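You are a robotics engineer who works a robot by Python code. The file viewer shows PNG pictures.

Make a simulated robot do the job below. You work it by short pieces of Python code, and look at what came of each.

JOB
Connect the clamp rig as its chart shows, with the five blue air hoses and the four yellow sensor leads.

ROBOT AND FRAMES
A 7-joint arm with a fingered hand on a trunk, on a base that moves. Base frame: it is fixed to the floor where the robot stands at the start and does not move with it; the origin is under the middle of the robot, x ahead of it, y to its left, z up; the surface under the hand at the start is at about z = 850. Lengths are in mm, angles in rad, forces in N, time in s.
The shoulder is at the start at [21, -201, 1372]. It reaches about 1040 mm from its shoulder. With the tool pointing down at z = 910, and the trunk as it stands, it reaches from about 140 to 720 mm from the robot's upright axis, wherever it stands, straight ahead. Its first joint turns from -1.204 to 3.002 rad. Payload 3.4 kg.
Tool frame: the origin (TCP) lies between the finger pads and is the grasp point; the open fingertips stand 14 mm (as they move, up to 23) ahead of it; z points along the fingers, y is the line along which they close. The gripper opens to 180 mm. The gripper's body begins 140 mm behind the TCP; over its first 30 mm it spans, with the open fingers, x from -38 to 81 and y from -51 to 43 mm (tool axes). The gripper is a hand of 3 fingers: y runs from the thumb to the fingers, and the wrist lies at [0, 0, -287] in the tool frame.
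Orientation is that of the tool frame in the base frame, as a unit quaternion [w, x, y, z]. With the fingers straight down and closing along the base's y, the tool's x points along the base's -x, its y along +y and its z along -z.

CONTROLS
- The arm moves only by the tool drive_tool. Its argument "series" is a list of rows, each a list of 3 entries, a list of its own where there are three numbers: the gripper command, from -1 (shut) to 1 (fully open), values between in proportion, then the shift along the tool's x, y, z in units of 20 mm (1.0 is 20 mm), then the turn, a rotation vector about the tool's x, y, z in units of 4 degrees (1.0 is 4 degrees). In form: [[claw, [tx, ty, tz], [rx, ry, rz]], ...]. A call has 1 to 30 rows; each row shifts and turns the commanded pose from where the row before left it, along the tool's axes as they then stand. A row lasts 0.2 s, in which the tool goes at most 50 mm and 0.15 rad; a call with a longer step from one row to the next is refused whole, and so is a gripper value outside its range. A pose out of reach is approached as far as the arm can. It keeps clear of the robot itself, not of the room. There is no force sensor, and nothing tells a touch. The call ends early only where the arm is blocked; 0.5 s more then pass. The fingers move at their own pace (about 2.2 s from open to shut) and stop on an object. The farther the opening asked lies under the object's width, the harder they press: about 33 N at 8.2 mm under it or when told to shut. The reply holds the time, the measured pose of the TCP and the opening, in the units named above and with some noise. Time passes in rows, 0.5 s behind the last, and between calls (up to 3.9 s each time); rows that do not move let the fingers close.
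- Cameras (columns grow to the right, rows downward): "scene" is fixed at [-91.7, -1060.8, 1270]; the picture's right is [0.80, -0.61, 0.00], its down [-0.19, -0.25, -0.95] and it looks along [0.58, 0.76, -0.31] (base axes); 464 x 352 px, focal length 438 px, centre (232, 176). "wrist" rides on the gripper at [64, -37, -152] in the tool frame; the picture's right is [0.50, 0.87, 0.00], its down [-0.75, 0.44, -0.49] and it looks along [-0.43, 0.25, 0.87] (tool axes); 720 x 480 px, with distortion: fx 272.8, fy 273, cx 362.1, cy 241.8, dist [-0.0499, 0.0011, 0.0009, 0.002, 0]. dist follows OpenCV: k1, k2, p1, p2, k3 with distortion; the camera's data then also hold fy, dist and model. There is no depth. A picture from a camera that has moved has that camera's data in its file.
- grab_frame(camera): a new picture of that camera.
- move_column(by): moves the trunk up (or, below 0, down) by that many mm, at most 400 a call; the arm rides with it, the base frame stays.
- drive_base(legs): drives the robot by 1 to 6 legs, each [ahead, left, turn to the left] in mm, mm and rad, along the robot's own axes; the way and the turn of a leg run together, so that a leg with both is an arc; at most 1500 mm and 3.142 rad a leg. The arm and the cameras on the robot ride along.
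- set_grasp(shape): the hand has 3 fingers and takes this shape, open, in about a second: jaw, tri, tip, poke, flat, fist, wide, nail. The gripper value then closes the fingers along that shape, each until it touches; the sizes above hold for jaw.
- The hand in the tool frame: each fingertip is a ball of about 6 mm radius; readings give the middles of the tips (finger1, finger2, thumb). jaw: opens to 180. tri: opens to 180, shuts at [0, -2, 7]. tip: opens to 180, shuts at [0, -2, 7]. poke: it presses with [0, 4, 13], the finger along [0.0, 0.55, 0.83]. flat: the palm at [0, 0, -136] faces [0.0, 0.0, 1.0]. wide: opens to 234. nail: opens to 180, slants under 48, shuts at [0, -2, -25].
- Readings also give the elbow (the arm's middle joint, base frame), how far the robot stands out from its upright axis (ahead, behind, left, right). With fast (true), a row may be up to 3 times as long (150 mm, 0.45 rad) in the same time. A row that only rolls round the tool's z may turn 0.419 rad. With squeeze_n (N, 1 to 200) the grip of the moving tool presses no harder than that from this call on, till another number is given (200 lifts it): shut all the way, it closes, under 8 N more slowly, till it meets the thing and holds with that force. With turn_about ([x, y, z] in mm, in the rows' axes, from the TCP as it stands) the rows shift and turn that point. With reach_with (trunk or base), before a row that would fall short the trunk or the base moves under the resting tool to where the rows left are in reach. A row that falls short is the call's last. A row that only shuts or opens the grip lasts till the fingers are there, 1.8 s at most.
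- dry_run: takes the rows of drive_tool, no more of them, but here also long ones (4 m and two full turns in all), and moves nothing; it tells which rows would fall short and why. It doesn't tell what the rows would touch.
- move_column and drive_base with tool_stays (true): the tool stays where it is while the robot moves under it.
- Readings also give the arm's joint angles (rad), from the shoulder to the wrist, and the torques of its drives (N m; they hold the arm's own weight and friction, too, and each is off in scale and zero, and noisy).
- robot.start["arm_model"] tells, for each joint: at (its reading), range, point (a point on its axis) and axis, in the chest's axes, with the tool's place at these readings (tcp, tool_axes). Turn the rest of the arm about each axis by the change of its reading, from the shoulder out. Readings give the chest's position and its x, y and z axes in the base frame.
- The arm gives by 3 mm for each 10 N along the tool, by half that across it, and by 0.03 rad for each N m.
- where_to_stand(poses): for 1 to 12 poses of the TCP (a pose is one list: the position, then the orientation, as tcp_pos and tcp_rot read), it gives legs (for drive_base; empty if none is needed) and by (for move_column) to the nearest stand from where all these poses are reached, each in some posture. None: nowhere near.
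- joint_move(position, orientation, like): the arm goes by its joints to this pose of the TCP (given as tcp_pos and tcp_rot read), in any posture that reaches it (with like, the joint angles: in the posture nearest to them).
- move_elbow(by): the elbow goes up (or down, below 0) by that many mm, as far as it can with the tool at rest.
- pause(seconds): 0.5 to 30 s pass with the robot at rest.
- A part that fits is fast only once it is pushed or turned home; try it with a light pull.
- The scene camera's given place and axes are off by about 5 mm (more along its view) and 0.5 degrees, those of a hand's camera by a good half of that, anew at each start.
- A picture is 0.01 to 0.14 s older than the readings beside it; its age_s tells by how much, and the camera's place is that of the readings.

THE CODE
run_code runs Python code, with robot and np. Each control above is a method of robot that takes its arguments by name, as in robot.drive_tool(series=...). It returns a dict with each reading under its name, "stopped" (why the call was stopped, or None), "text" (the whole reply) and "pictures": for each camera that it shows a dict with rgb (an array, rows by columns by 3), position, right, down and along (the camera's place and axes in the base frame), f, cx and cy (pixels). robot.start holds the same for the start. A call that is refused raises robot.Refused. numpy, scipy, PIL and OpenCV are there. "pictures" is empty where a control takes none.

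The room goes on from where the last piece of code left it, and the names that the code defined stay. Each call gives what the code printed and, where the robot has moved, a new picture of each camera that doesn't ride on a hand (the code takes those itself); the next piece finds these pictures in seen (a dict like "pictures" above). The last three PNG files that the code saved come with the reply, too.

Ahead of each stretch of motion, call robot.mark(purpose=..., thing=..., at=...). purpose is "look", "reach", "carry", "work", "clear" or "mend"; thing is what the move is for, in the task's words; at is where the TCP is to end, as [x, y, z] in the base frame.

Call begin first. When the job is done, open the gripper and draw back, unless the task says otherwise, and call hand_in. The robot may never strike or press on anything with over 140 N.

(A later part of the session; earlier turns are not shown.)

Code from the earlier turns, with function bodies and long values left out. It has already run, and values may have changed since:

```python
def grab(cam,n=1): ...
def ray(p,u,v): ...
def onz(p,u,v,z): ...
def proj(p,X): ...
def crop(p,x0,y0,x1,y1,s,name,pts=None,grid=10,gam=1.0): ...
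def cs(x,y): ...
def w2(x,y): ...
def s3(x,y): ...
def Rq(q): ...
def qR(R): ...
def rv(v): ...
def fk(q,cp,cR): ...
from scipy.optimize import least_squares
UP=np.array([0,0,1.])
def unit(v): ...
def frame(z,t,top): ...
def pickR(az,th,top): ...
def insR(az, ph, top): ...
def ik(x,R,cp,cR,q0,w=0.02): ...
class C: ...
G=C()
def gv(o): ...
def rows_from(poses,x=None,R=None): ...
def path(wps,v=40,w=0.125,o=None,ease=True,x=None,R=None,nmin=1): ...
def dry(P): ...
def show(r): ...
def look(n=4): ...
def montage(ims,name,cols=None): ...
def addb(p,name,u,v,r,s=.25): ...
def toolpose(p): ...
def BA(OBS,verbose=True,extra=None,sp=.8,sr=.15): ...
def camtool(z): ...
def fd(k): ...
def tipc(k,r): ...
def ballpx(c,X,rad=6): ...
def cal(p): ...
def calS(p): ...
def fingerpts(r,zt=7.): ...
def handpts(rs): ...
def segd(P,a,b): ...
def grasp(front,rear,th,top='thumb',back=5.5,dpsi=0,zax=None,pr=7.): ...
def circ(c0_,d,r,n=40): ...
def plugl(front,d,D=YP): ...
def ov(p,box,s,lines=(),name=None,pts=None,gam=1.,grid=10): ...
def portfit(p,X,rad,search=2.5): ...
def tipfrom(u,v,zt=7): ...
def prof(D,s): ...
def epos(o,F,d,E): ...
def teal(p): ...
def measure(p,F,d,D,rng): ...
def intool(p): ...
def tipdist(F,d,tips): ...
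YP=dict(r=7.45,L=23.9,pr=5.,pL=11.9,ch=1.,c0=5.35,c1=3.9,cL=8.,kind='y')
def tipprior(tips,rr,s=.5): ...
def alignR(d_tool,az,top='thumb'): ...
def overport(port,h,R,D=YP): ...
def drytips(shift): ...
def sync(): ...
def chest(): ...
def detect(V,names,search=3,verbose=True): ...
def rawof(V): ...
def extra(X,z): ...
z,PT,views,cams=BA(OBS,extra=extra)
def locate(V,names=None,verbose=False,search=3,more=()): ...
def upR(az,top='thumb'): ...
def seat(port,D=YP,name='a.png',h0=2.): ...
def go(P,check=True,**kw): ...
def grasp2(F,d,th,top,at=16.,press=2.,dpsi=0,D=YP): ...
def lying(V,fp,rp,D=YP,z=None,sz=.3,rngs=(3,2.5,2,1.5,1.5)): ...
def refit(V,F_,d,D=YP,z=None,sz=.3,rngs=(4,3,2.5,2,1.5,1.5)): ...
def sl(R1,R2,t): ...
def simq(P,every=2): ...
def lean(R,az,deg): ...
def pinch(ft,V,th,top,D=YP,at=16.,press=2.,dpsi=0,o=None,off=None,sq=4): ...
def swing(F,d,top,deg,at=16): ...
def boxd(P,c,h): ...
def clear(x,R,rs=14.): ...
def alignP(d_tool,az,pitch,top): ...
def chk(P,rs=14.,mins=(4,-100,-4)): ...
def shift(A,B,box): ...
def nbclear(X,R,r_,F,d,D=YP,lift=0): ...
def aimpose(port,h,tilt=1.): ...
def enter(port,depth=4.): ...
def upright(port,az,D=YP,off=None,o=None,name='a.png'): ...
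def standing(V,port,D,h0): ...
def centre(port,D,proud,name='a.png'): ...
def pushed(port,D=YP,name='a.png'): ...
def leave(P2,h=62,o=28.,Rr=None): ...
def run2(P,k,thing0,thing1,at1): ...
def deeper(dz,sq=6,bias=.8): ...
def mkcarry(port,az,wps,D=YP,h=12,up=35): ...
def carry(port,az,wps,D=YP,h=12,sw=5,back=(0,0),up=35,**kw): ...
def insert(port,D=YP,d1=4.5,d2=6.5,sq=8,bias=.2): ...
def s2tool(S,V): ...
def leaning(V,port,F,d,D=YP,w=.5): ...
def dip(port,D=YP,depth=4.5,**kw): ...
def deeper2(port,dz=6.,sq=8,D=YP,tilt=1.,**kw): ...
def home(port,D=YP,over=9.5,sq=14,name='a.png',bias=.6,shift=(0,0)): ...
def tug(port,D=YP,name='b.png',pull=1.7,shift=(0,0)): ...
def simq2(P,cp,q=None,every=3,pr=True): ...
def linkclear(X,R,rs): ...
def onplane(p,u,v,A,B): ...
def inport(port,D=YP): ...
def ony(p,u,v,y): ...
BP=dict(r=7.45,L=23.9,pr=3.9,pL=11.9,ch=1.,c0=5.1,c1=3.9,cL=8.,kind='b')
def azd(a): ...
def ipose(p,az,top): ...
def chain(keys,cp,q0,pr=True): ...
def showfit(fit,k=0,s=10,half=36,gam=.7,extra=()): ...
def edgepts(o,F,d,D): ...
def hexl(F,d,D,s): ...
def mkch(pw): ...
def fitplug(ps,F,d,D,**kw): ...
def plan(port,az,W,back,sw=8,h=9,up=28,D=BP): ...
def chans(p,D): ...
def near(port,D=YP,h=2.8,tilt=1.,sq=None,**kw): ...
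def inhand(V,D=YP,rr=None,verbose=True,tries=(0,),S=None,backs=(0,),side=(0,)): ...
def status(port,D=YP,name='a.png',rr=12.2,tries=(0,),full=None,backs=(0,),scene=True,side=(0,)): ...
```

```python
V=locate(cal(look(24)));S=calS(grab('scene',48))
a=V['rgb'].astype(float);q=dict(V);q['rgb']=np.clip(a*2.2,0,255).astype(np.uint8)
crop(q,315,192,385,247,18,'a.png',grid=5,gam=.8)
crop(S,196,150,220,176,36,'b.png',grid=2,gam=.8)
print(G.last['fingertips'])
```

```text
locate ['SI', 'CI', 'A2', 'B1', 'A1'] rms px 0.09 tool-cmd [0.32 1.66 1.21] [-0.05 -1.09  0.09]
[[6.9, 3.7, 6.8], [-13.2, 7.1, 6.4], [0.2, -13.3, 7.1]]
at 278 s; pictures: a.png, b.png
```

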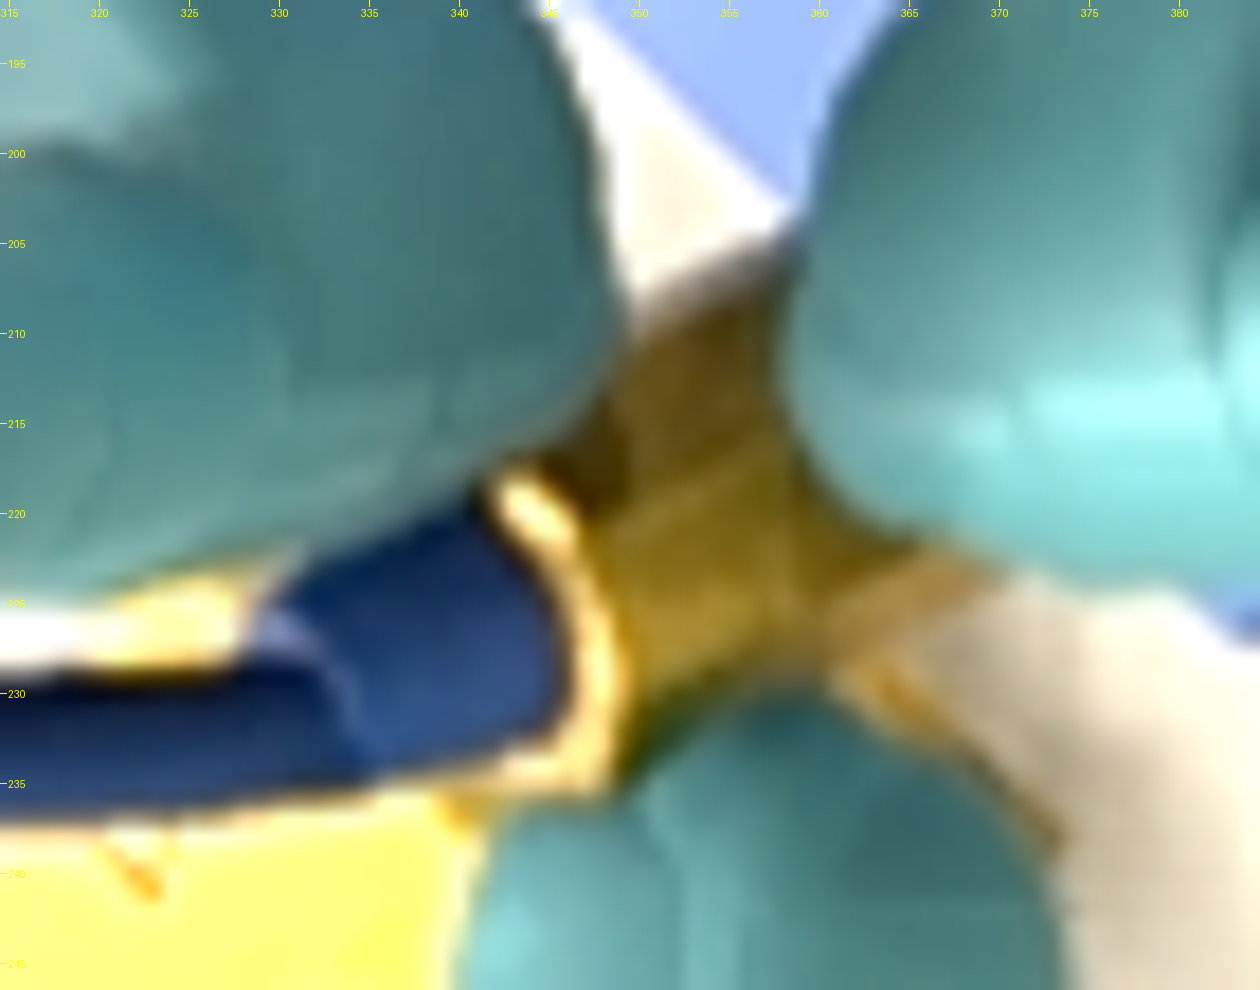

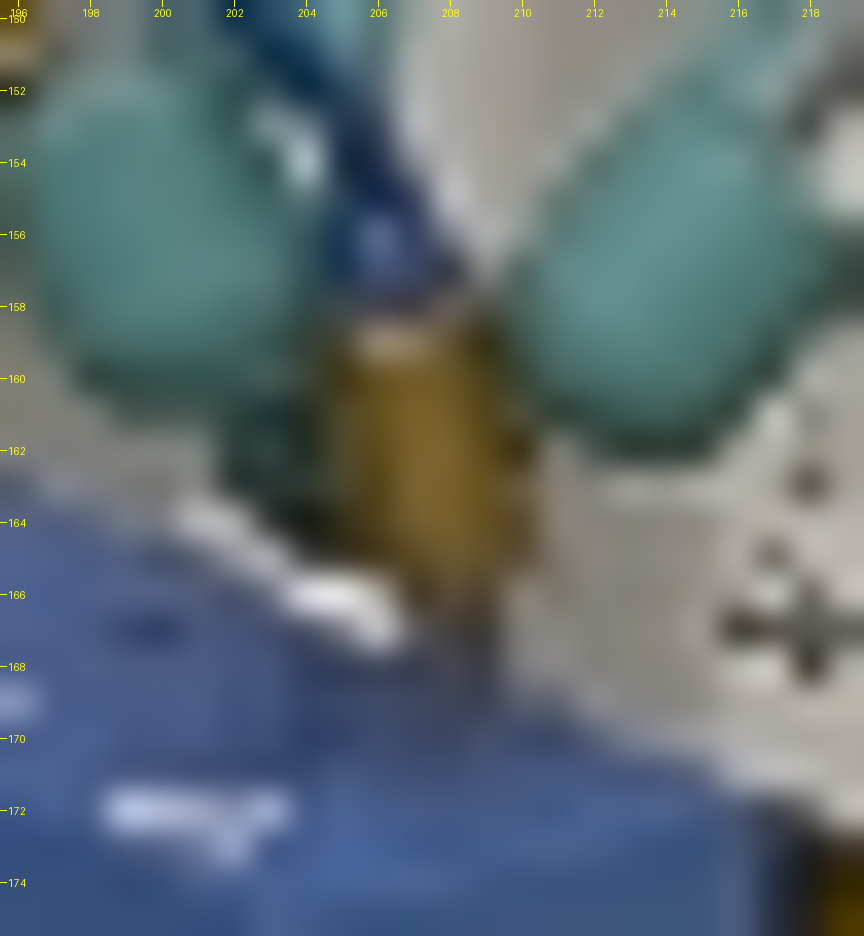

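```python
def seg_d(C,q):
    a=C[:-1];b=C[1:];t=np.clip(((q-a)*(b-a)).sum(1)/(((b-a)**2).sum(1)+1e-9),0,1);return np.linalg.norm(a+t[:,None]*(b-a)-q,axis=1).min()
def manual(V,S,feat,D=BP,F0=None,d0=None,wt=1.2):
    """feat: (cam, kind, params, points, sigma); kinds: circ(s,r), sil(r), pt(s)"""
    F0=G.F if F0 is None else F0;d0=G.d if d0 is None else d0;cams={'w':intool(V),'s':s2tool(S,V)};x,R=V['tool']
    rs=np.array([D['r']+(6.2 if k==G.top else 4.9) for k in('f1','f2','thumb')]);a=unit(np.cross(d0,[.3,.5,.81]));b=np.cross(d0,a)
    un=lambda z:(F0+z[:3],unit(d0+a*z[3]+b*z[4]))
    def f(z):
        F,d=un(z);res=[(tipdist(F,d,V['tips'])[1]-rs)/wt]
        for c,kind,par,pts,sg in feat:
            p=cams[c];pts=np.array(pts,float)
            if kind=='circ':
                t=np.linspace(0,2*np.pi,60);e1=unit(np.cross(d,[.3,.5,.81]));e2=np.cross(d,e1)
                C=proj(p,F+d*par[0]+par[1]*(np.outer(np.cos(t),e1)+np.outer(np.sin(t),e2)));res.append([seg_d(C,q)/sg for q in pts])
            elif kind=='pt':res.append((proj(p,F+d*par)[0]-pts[0])/sg)
            else:
                for q in pts:
                    r_=ray(p,*q);n=unit(np.cross(r_,d));o=np.array(p['position']);res.append([(abs((F-o)@n)-par)/(np.linalg.norm(F-o)/p.get('f',273))/sg])
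        return np.concatenate(res)
    s=least_squares(f,np.zeros(5),x_scale=[1,1,1,.05,.05]);F,d=un(s.x);print('F',F,'d',d,'res',s.fun.round(1),'sd',np.sqrt(np.diag(np.linalg.inv(s.jac.T@s.jac))))
    print('tips',*tipdist(F,d,V['tips'])[:2],'dir',R@d);return F,d
L=BP['L']
feat=[('w','circ',(-L,5.27),[(340.5,218.5),(343,221.5),(345,225),(345.7,229),(345.2,232)],.4),('w','circ',(-L-8,3.8),[(328.6,224.6),(332,226),(334,230.5),(334.6,234.5)],.5),
('w','sil',7.4,[(350,208.7),(354,206.5),(358,204.6),(364,227),(370,223.7)],.5),('s','pt',-L,[(206.6,157.6)],.35),('s','pt',0.,[(207.7,165.2)],.35),('s','sil',7.4,[(210.4,163),(210.5,164.5)],.35)]
F,d=manual(V,S,feat,F0=np.array([.8,6.7,21.9]),d0=unit([.45,.565,.69]));x,R=V['tool'];pin=x+R@(F+d*BP['pL']);print('pin-port',pin-PT['B2'])
ftm=dict(F=F,d=d,D=dict(BP,ref=fd('f1')),M=[(intool(V),[],[]),(s2tool(S,V),[],[])])
montage([showfit(ftm,0,s=8,half=45,extra=[(circ(PT['B2'],UP,4.3)-x)@R]),showfit(ftm,1,s=24,half=15,extra=[(circ(PT['B2'],UP,4.3)-x)@R])],'a.png')
```

```text
F [ 1.52  8.48 22.01] d [0.49 0.6  0.63] res [ 0.3 -0.   0.6  0.2  0.7  0.3  0.8  0.3  0.1  1.3  0.4  0.7 -0.5  0.2  0.4  0.9  0.5  0.3 -0.3  1.3 -1.1 -0.2 -0.7] sd [0.93 0.47 0.7  0.01 0.06]
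tips [ -9.77 -17.85 -23.16] [13.7  11.99 12.72] dir [ 0.24  0.08 -0.97]
pin-port [4.46 1.12 4.36]
at 278 s; pictures: a.png
```

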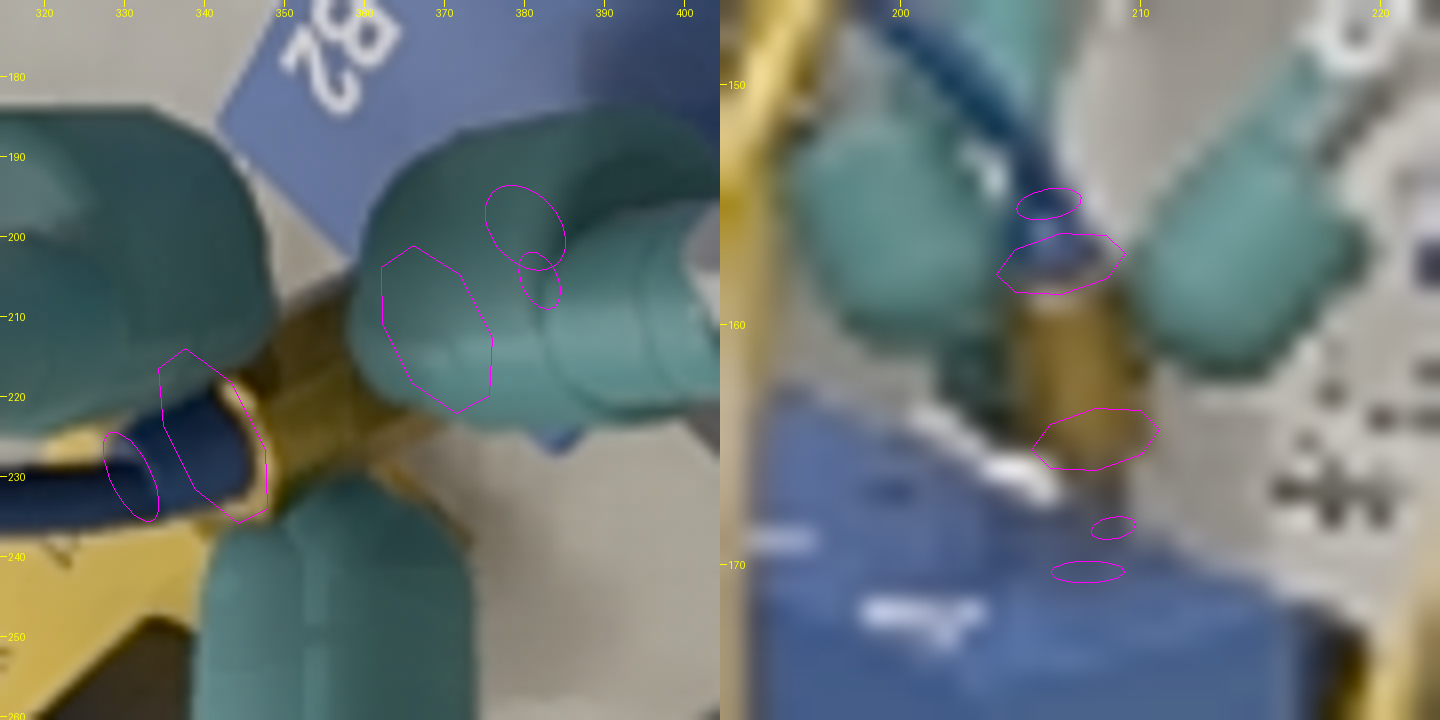

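```python
feat2=feat+[('s','sil',3.97,[(209.6,167),(209.65,168.2)],.2)]
F,d=manual(V,S,feat2,F0=F,d0=d);pin=x+R@(F+d*BP['pL']);print('pin-port',pin-PT['B2'])
print('LOS',unit(pin-V['position']))
# scene bias at the neighbouring ports
ov(S,(170,152,220,178),28,[circ(PT[k],UP,4.2) for k in('B2','A2','B1','A1','P')]+plugl(x+R@F,R@d,BP),gam=.8,grid=5).save('a.png')
```

```text
F [ 3.25  8.98 21.15] d [0.56 0.61 0.56] res [-0.5  0.   0.8  0.6  0.7  0.3  1.3  0.7  0.1  1.7  0.9  0.5 -0.7 -0.1 -0.1  1.   0.6  0.6  0.5  0.6 -1.3  0.3 -0.  -0.4 -1.1] sd [0.67 0.4  0.65 0.01 0.05]
tips [ -9.18 -18.64 -23.14] [12.76 12.01 12.94] dir [ 0.26  0.18 -0.95]
pin-port [5.13 4.19 4.21]
LOS [-0.05 -0.72 -0.7 ]
at 278 s; pictures: a.png
```

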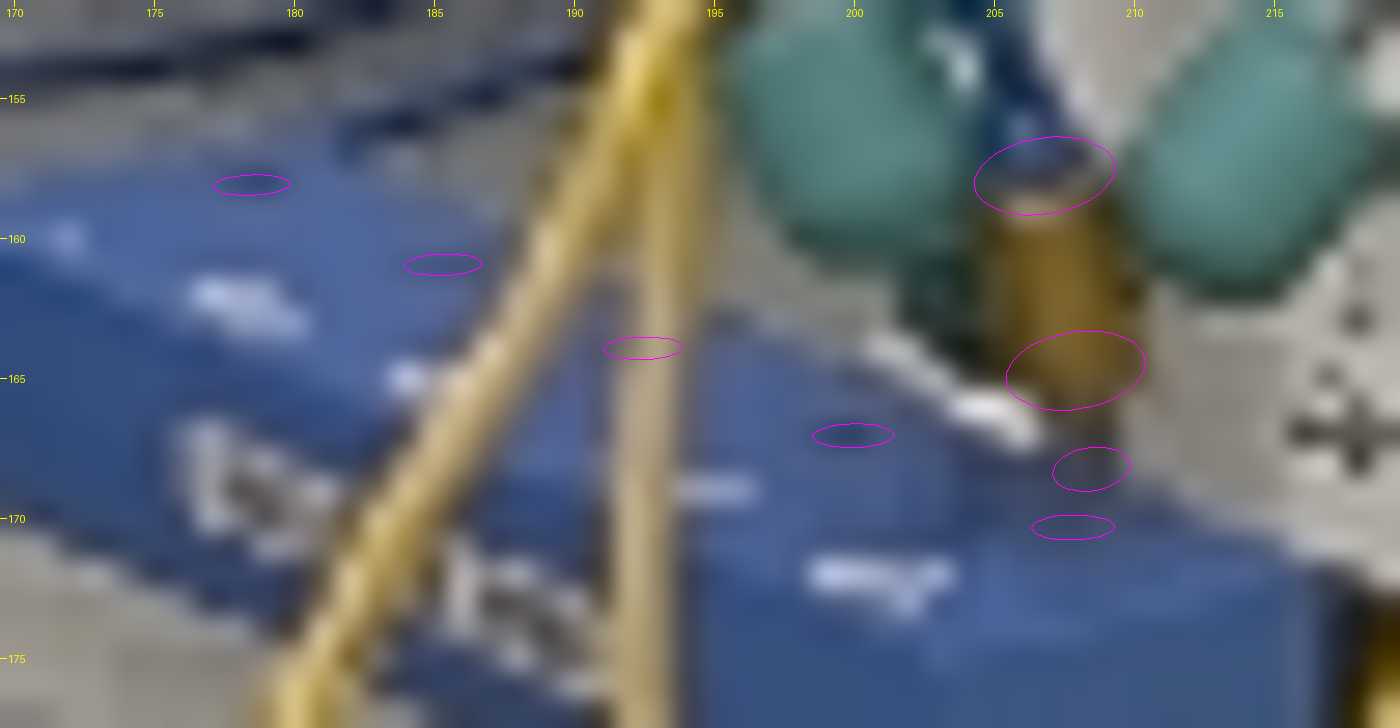

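```python
G.F,G.d=F,d;G.V=V;G.ft=dict(F=F,d=d);G.pin=PT['B2']+[5.1,3.8,4.4]
go([(G.x+np.array([-5.6,-4.2,-1.4])*t,G.R,0.) for t in(.55,1)])
status('B2',BP);S=calS(grab('scene',48));crop(S,196,150,220,176,36,'b.png',grid=2,gam=.8)
```

```text
t 279.4 stop None tcp [556.5 -67.3 930.6] err [ 0.94 -0.59 -1.15] rot err [ 0.36 -0.71  0.07] open 13.4
  tips [[6.9, 3.7, 6.8], [-13.0, 7.5, 6.5], [0.2, -13.3, 7.1]] q [1.253, 0.354, -2.121, 0.454, 1.548, -1.497, 0.136]
locate ['SI', 'CI', 'A2', 'B1', 'A1'] rms px 0.21 tool-cmd [0.89 0.86 0.49] [ 0.25 -0.65  0.01]
F [ 1.79  8.72 20.79] d [0.49 0.61 0.62] tilt 51.7 rms 0.29 [25, 47] [ -9.23 -16.87 -22.75] [12.72 11.83 12.55]
pin-port [-0.1  -2.82  2.93] (wrist only [ 0.13 -3.25  2.61] ) dir [ 0.24  0.09 -0.97]
at 279 s; pictures: scene, a.png, b.png
```

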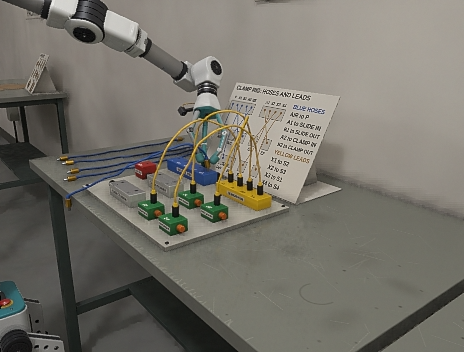

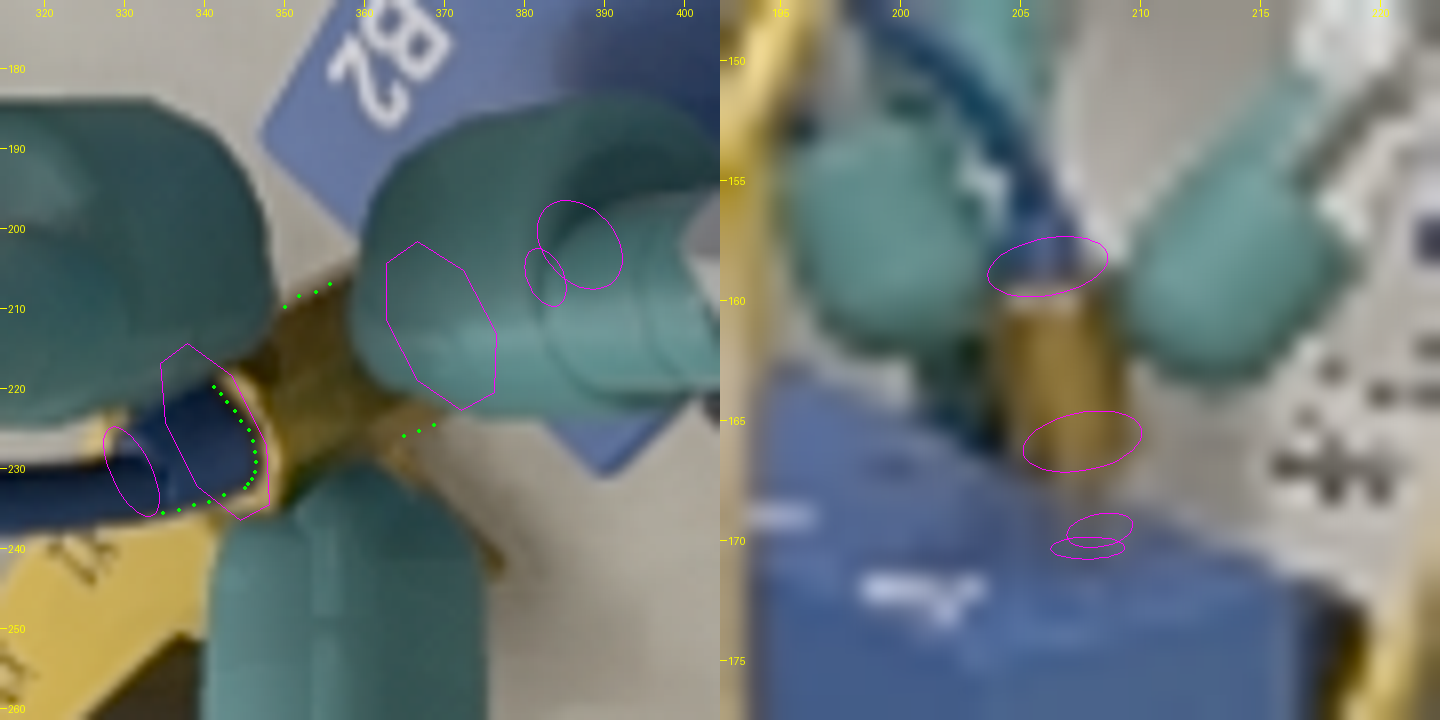

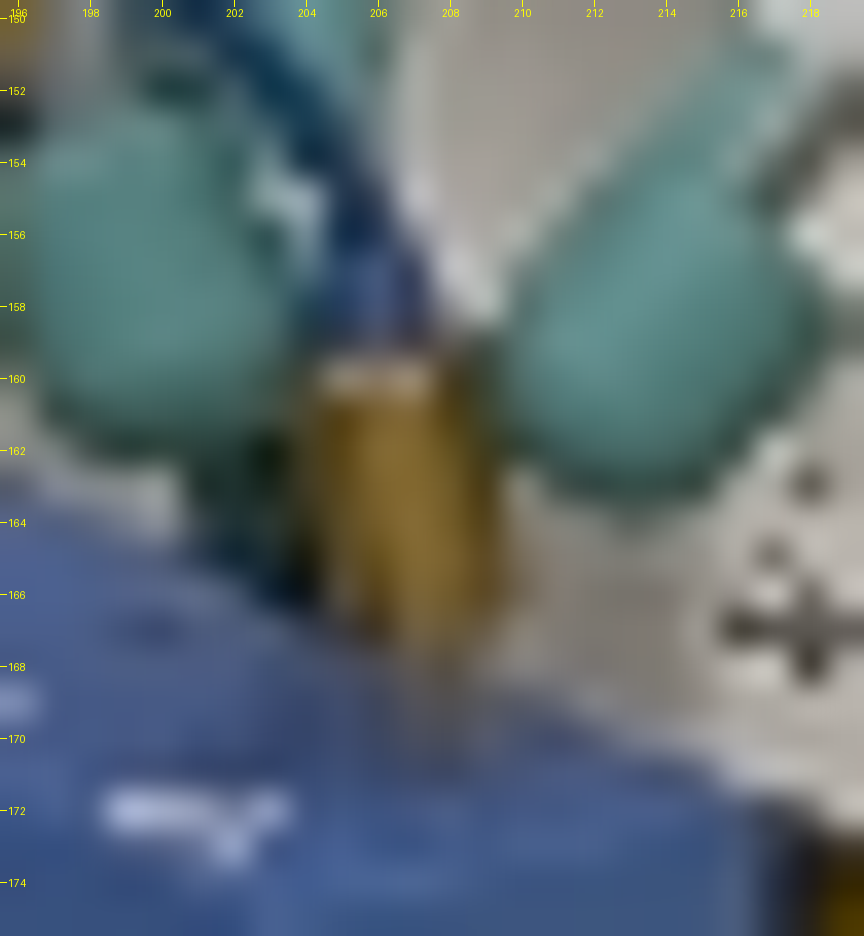

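```python
a=S['rgb'].astype(float)
print('port px',proj(S,PT['B2']))
print('cols',list(range(202,214)))
for r_ in range(160,173):print(r_,'R-B',(a[r_,202:214,0]-a[r_,202:214,2]).astype(int),'Y',a[r_,202:214].mean(1).astype(int))
for r_ in range(161,167):
    w=np.clip((a[r_,202:213,0]-a[r_,202:213,2])/(a[r_,202:213].sum(1)+30)-.05,0,None);print(r_,(w*np.arange(202,213)).sum()/w.sum())
```

```text
port px [[207.83 170.33]]
cols [202, 203, 204, 205, 206, 207, 208, 209, 210, 211, 212, 213]
160 R-B [-28 -14   8  26  36  40  31   4 -25 -40 -43 -42] Y [ 70  52  47 101  96 109  41  42  77  93 102  97]
161 R-B [-20  -4  24  51  67  68  48  15 -16 -34 -39 -39] Y [56 50 46 44 68 74 39 42 62 80 84 88]
162 R-B [-13   0  26  56  74  76  59  28  -3 -22 -29 -31] Y [32 13 35 43 74 73 52 35 42 56 68 72]
163 R-B [-12  -2  22  52  73  78  65  40  12  -6 -14 -17] Y [ 27  18  35  46  69  74  61  37 101  59  45  50]
164 R-B [-17  -7  16  46  70  77  69  48  23   8   1  -2] Y [ 29  32  26  49  64  77  63  43  96 104  95  72]
165 R-B [-27 -16   7  37  62  74  70  52  30  15   9   8] Y [ 25  25  13  47  52  75  68  51  84 104 104 101]
166 R-B [-39 -28  -7  21  47  63  63  48  29  16  12  11] Y [ 67  24  12  52  42  71  63  51  77 101  96  94]
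167 R-B [-46 -39 -25  -3  23  42  44  33  20  12  11  12] Y [ 77  73  47  42  36  69  64  69 104 101  98  99]
168 R-B [-53 -49 -40 -26  -7  13  19  12   5   4   7  10] Y [ 78  67  65  61  58  66  58  85 107 101  96  99]
169 R-B [-58 -52 -47 -41 -26  -8   0  -7 -15 -14  -7   1] Y [ 74  64  59  63  55  63  60  69  74  85 108 103]
170 R-B [-56 -52 -50 -47 -36 -22 -17 -24 -35 -37 -30 -22] Y [ 69  60  57  63  57  62  60  72  67  64  77 101]
171 R-B [-50 -52 -57 -55 -49 -41 -38 -44 -50 -54 -53 -49] Y [59 60 62 66 61 61 59 68 72 77 77 73]
172 R-B [-47 -56 -64 -67 -65 -61 -60 -61 -63 -65 -67 -66] Y [112 137  75  75  71  74  80  72  76  76  80  81]
161 206.40484505691813
162 206.49293772349054
163 206.7095238680317
164 206.8917202107014
165 207.0913345383711
166 207.4586038059559
at 279 s; pictures: none, as the robot has not moved
```

```python
go([(G.x+np.array(v),G.R,0.) for v in((0,.2,-2),(.3,.4,-4.2),(.8,.6,-5.5))])
status('B2',BP,side=(0,-5,5),backs=(0,2));S=calS(grab('scene',48));crop(S,196,150,220,176,36,'b.png',grid=2,gam=.8)
def sprof(S,port,r0=-12,r1=2):
    u=proj(S,PT[port])[0];a=S['rgb'].astype(float);c0=int(round(u[0]));cols=np.arange(c0-6,c0+7);out=[]
    for r_ in range(int(round(u[1]))+r0,int(round(u[1]))+r1):
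        w=np.clip((a[r_,cols,0]-a[r_,cols,2])/(a[r_,cols].sum(1)+30)-.05,0,None);out.append('%.1f:%.2f(%.2f)'%(r_-u[1],(w*cols).sum()/(w.sum()+1e-9)-u[0],w.sum()))
    print(' '.join(out))
sprof(S,'B2')
```

```text
t 281.7 stop None tcp [558.1 -64.8 928.7] err [1.74 1.31 2.45] rot err [ 0.36 -0.71  0.07] open 14.0
  tips [[6.9, 3.7, 6.8], [-13.1, 6.7, 6.4], [0.2, -13.3, 7.1]] q [1.251, 0.332, -2.164, 0.415, 1.593, -1.489, 0.119]
locate ['SI', 'CI', 'B1', 'A1'] rms px 0.05 tool-cmd [0.77 1.94 2.8 ] [ 0.21 -0.66  0.09]
F [ 0.1   7.78 20.65] d [0.46 0.62 0.64] tilt 50.6 rms 0.4 [28, 49] [ -8.24 -15.75 -21.7 ] [13.66 11.42 12.54]
pin-port [ 0.22 -2.98  1.03] (wrist only [ 0.11 -4.26  1.79] ) dir [ 0.25  0.05 -0.97]
-12.3:-207.83(0.00) -11.3:-207.83(0.00) -10.3:0.17(0.00) -9.3:-1.23(0.47) -8.3:-1.61(1.09) -7.3:-1.46(1.23) -6.3:-1.16(1.33) -5.3:-0.96(1.29) -4.3:-0.74(1.22) -3.3:-0.51(0.80) -2.3:-0.37(0.17) -1.3:-207.83(0.00) -0.3:-207.83(0.00) 0.7:-207.83(0.00)
at 282 s; pictures: scene, a.png, b.png
```

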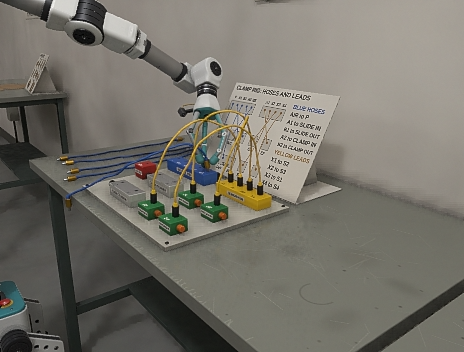

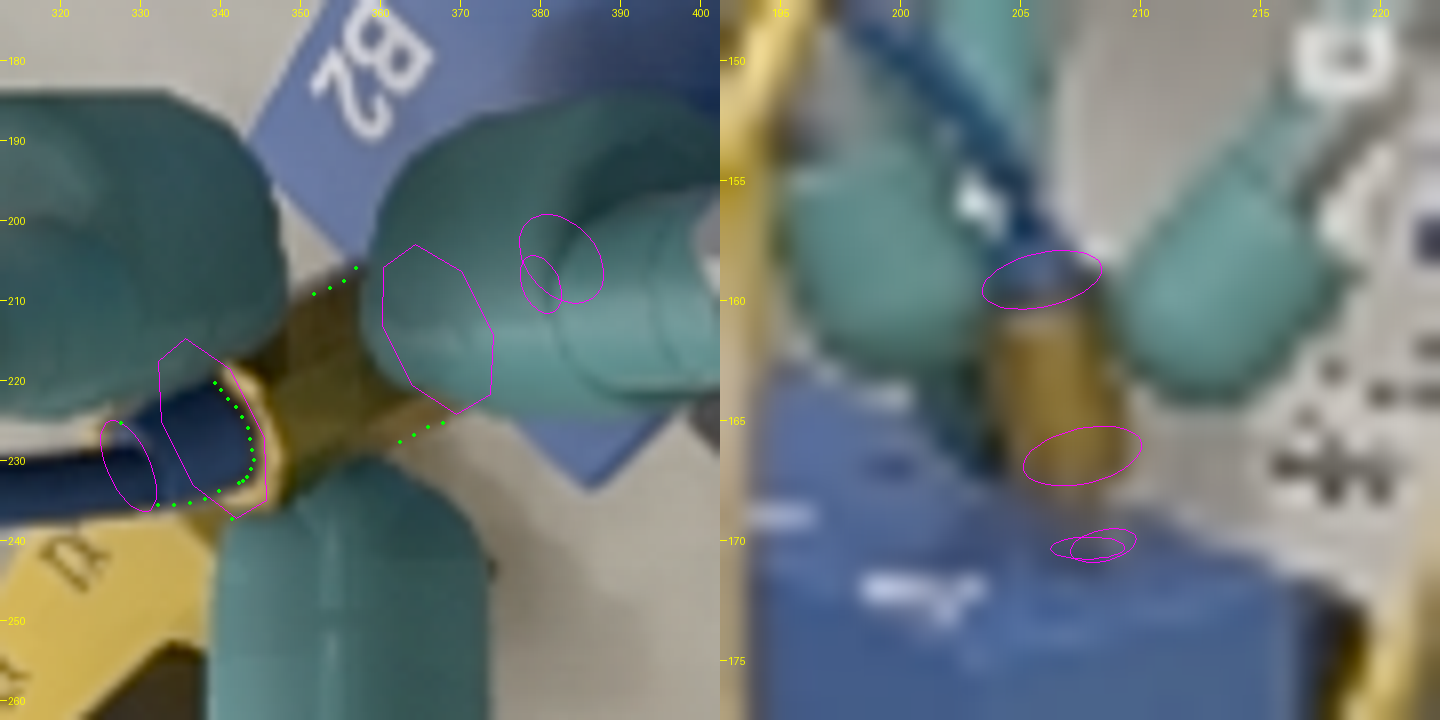

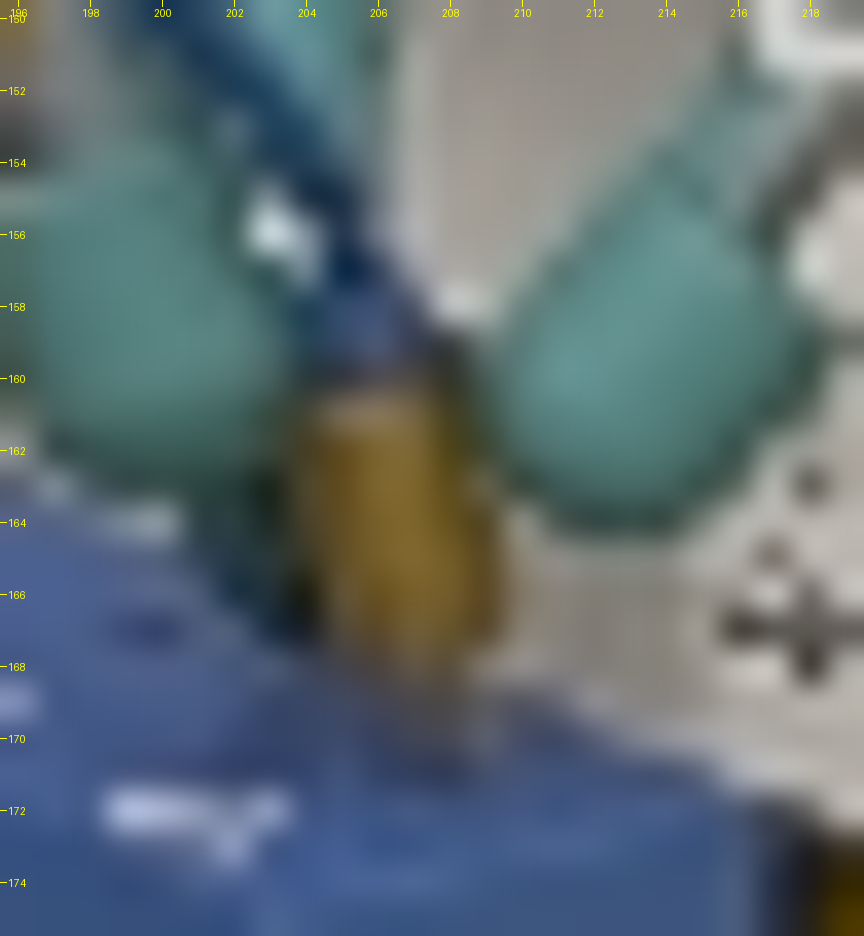

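```python
go([(G.x+np.array(v),G.R,0.) for v in((1.5,.5,.2),(3.2,1.,.2))])
status('B2',BP,side=(0,-5,5),backs=(0,));S=calS(grab('scene',48));crop(S,196,150,220,176,36,'b.png',grid=2,gam=.8);sprof(S,'B2')
```

```text
t 283.4 stop None tcp [560.4 -64.4 928.4] err [0.84 0.71 1.95] rot err [ 0.07 -0.84 -0.08] open 14.3
  tips [[5.9, 3.2, 4.4], [-12.3, 7.9, 6.7], [0.2, -13.3, 7.1]] q [1.227, 0.297, -2.131, 0.33, 1.571, -1.497, 0.08]
locate ['SI', 'CI', 'B1', 'A1'] rms px 0.12 tool-cmd [0.28 2.07 2.98] [-0.   -0.88 -0.02]
F [ 1.23  8.02 19.93] d [0.48 0.62 0.62] tilt 51.3 rms 0.36 [26, 59] [-10.45 -14.81 -21.67] [13.31 11.78 12.28]
pin-port [ 3.25 -0.36  1.38] (wrist only [ 2.85 -3.13  2.29] ) dir [ 0.25  0.07 -0.97]
-12.3:-207.83(0.00) -11.3:-207.83(0.00) -10.3:0.18(0.15) -9.3:-0.69(0.93) -8.3:-0.78(1.22) -7.3:-0.65(1.26) -6.3:-0.39(1.30) -5.3:-0.15(1.25) -4.3:0.10(1.13) -3.3:0.30(0.62) -2.3:0.65(0.13) -1.3:-207.83(0.00) -0.3:-207.83(0.00) 0.7:-207.83(0.00)
at 284 s; pictures: scene, a.png, b.png
```

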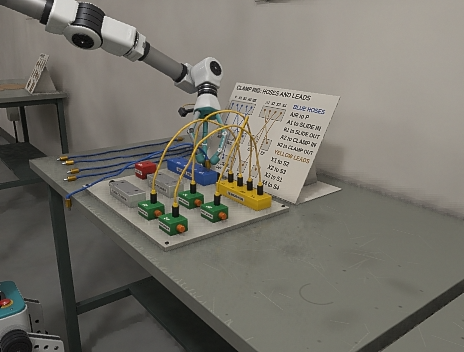

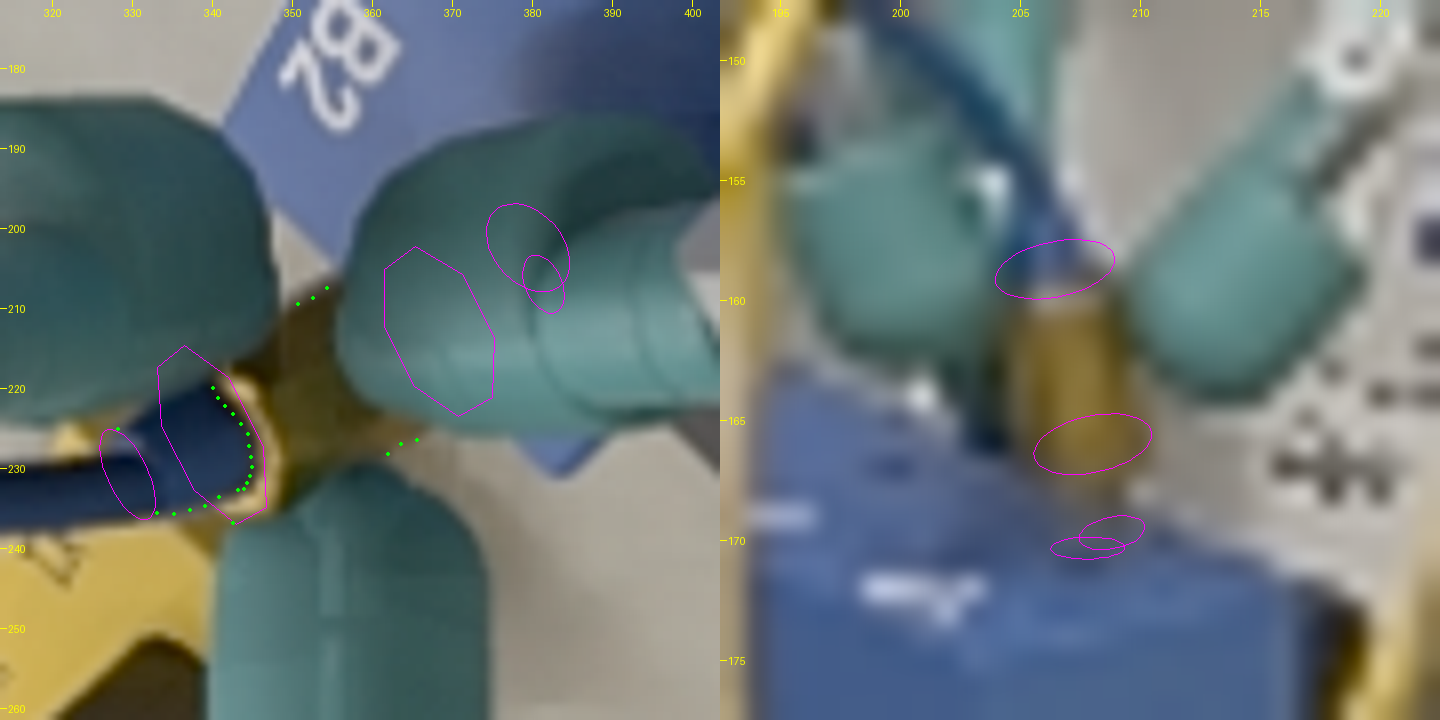

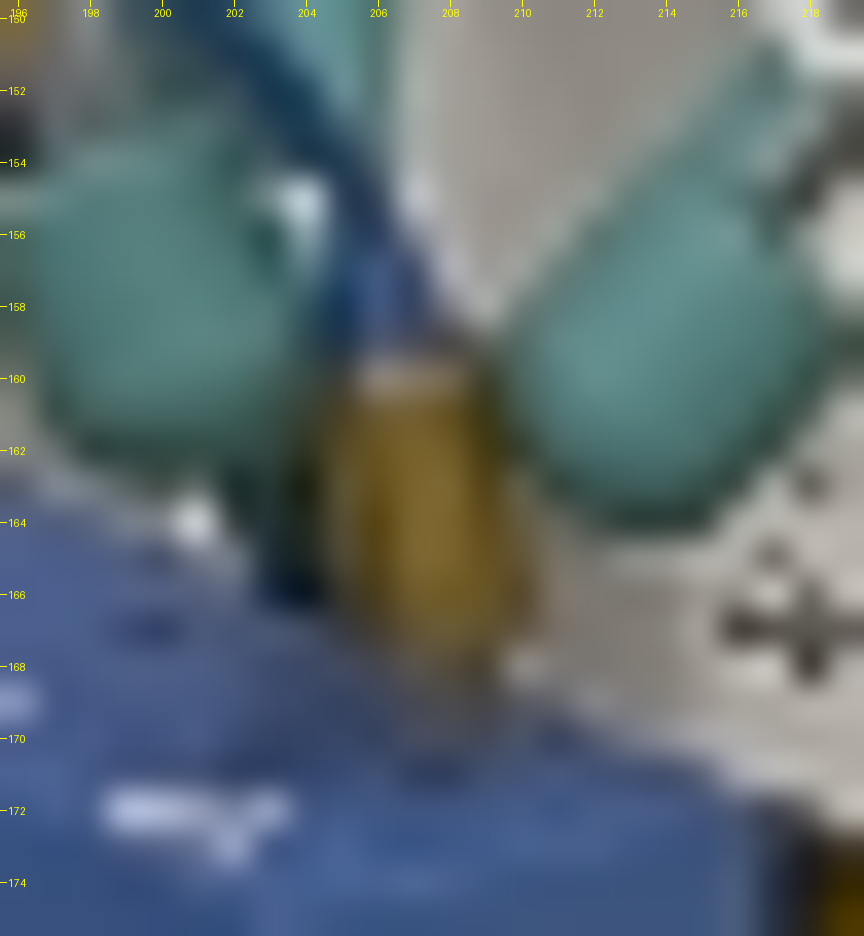

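```python
go([(G.x+np.array(v),G.R,0.) for v in((-1.5,.3,1.),(-3.2,.5,1.),(-4.3,.6,.3))])
status('B2',BP,side=(0,-5,5),backs=(0,));S=calS(grab('scene',48));crop(S,196,150,220,176,36,'b.png',grid=2,gam=.8);sprof(S,'B2')
```

```text
t 284.7 stop None tcp [556.2 -64.3 927.8] err [0.94 0.21 1.05] rot err [ 0.03 -0.88  0.11] open 13.3
  tips [[6.3, 1.7, 5.5], [-12.3, 7.9, 6.7], [0.2, -13.3, 7.1]] q [1.267, 0.37, -2.133, 0.506, 1.548, -1.497, 0.173]
locate ['SI', 'CI', 'A2', 'B1', 'A1'] rms px 0.14 tool-cmd [1.01 1.78 1.72] [-0.11 -0.8  -0.02]
F [-1.21  8.52 20.23] d [0.39 0.66 0.64] tilt 50.0 rms 0.37 [24, 53] [-11.01 -13.46 -22.24] [14.09 11.19 12.49]
pin-port [ 0.96 -3.4   1.3 ] (wrist only [ 0.89 -3.51  2.23] ) dir [ 0.3  -0.02 -0.96]
-12.3:-207.83(0.00) -11.3:-207.83(0.00) -10.3:-0.83(0.05) -9.3:-1.31(0.60) -8.3:-1.86(1.20) -7.3:-1.60(1.35) -6.3:-1.28(1.38) -5.3:-1.05(1.26) -4.3:-0.89(1.20) -3.3:-0.48(0.70) -2.3:-0.22(0.12) -1.3:-207.83(0.00) -0.3:-207.83(0.00) 0.7:-207.83(0.00)
at 285 s; pictures: scene, a.png, b.png
```

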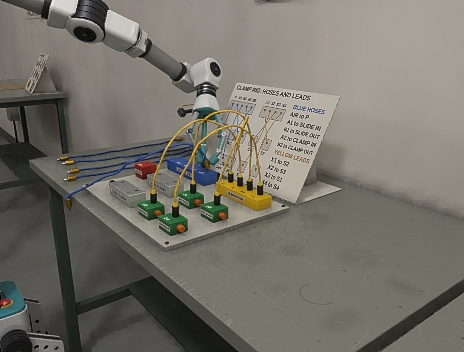

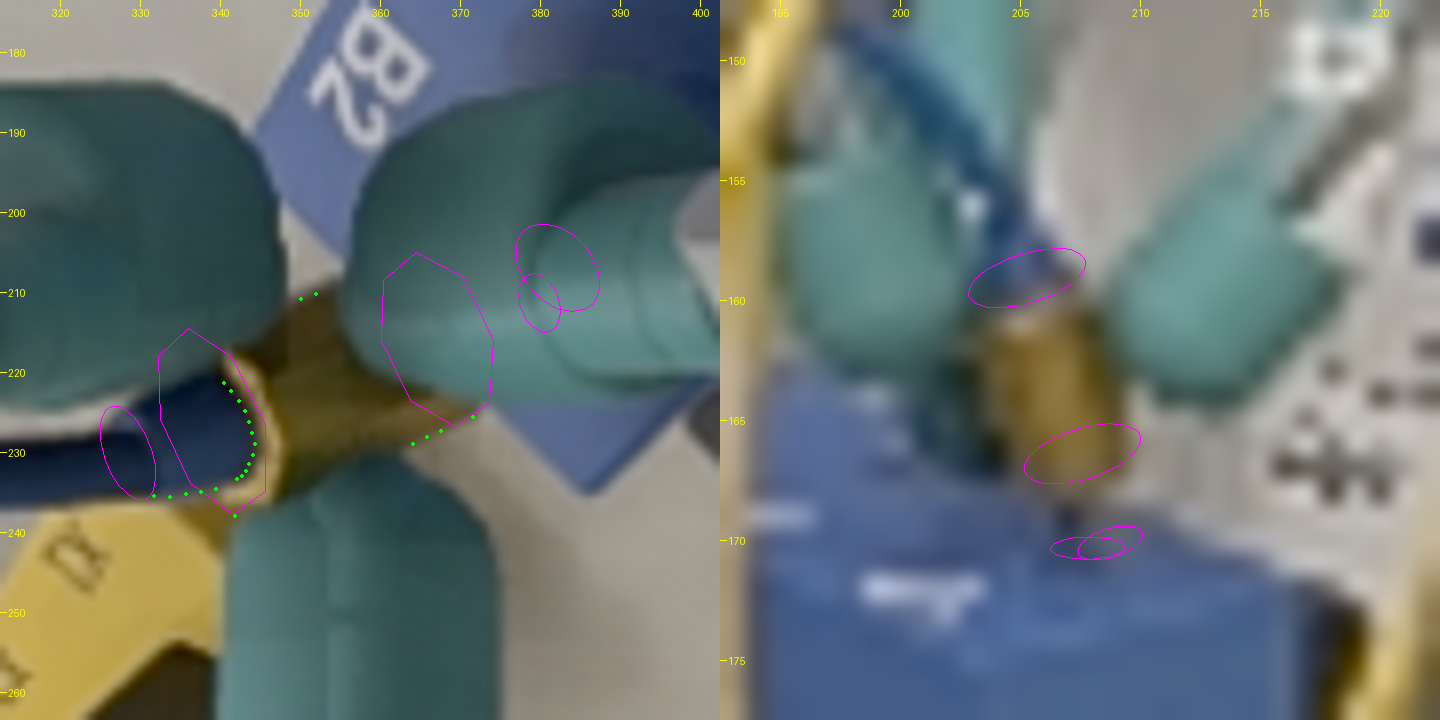

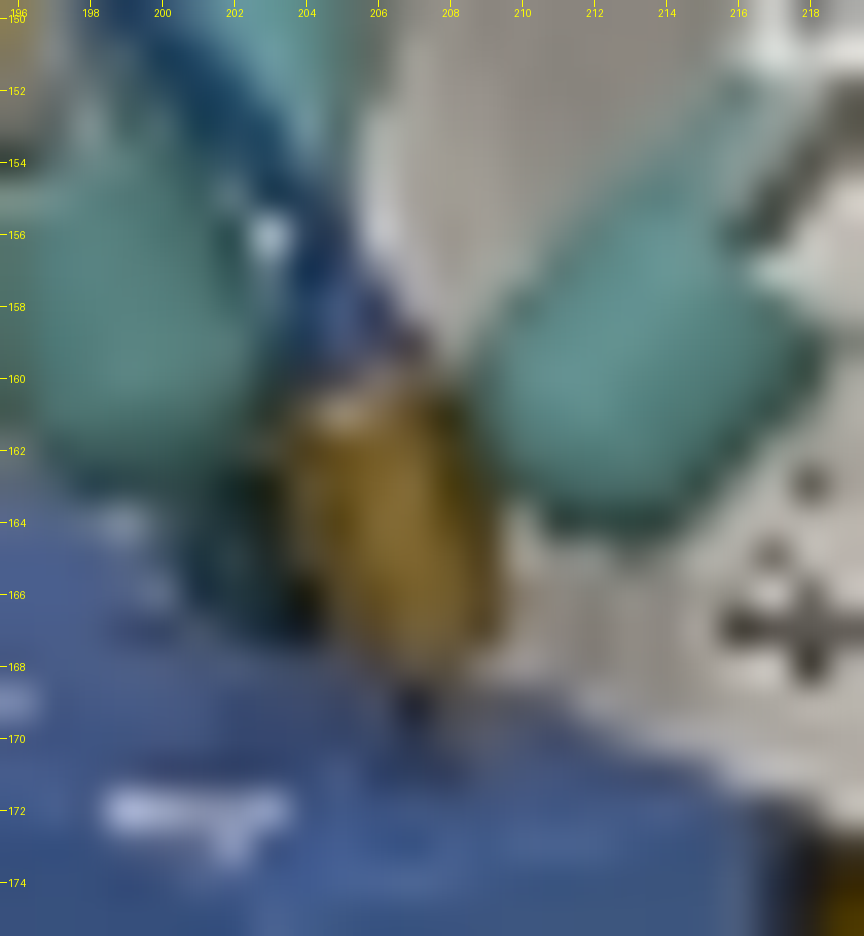

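```python
go([(G.x+np.array(v),G.R,0.) for v in((-.3,.1,1.6),(-1.3,.4,2.2))])
status('B2',BP,side=(0,-5,5),backs=(0,));S=calS(grab('scene',48));crop(S,196,150,220,176,36,'b.png',grid=2,gam=.8);sprof(S,'B2')
e=G.pin-PT['B2'];print('wrist lateral',e@unit(np.cross(G.pin-G.V['position'],G.V['tool'][1]@G.d)))
```

```text
t 286.7 stop None tcp [553.3 -64.1 930.5] err [-0.66  0.01  1.55] rot err [ 0.1  -0.8   0.07] open 13.1
  tips [[6.6, 2.3, 6.0], [-12.9, 8.9, 6.6], [0.2, -13.3, 7.1]] q [1.304, 0.426, -2.138, 0.634, 1.536, -1.503, 0.236]
locate ['SI', 'CI', 'CO', 'A2', 'B1', 'A1'] rms px 0.12 tool-cmd [-1.61  2.19  2.6 ] [-0.04 -0.84 -0.  ]
F [-0.17  8.9  20.66] d [0.43 0.64 0.64] tilt 50.0 rms 0.33 [24, 45] [-10.74 -14.46 -22.69] [13.74 12.28 12.71]
pin-port [-3.23 -1.53  3.3 ] (wrist only [-3.85 -3.42  4.69] ) dir [ 0.27  0.01 -0.96]
-12.3:-207.83(0.00) -11.3:-207.83(0.00) -10.3:-2.36(0.24) -9.3:-2.99(1.01) -8.3:-2.84(1.19) -7.3:-2.53(1.21) -6.3:-2.34(1.26) -5.3:-2.24(1.18) -4.3:-1.91(0.96) -3.3:-1.87(0.37) -2.3:-1.83(0.01) -1.3:-207.83(0.00) -0.3:-207.83(0.00) 0.7:-207.83(0.00)
wrist lateral -1.681491294520738
at 287 s; pictures: scene, a.png, b.png
```

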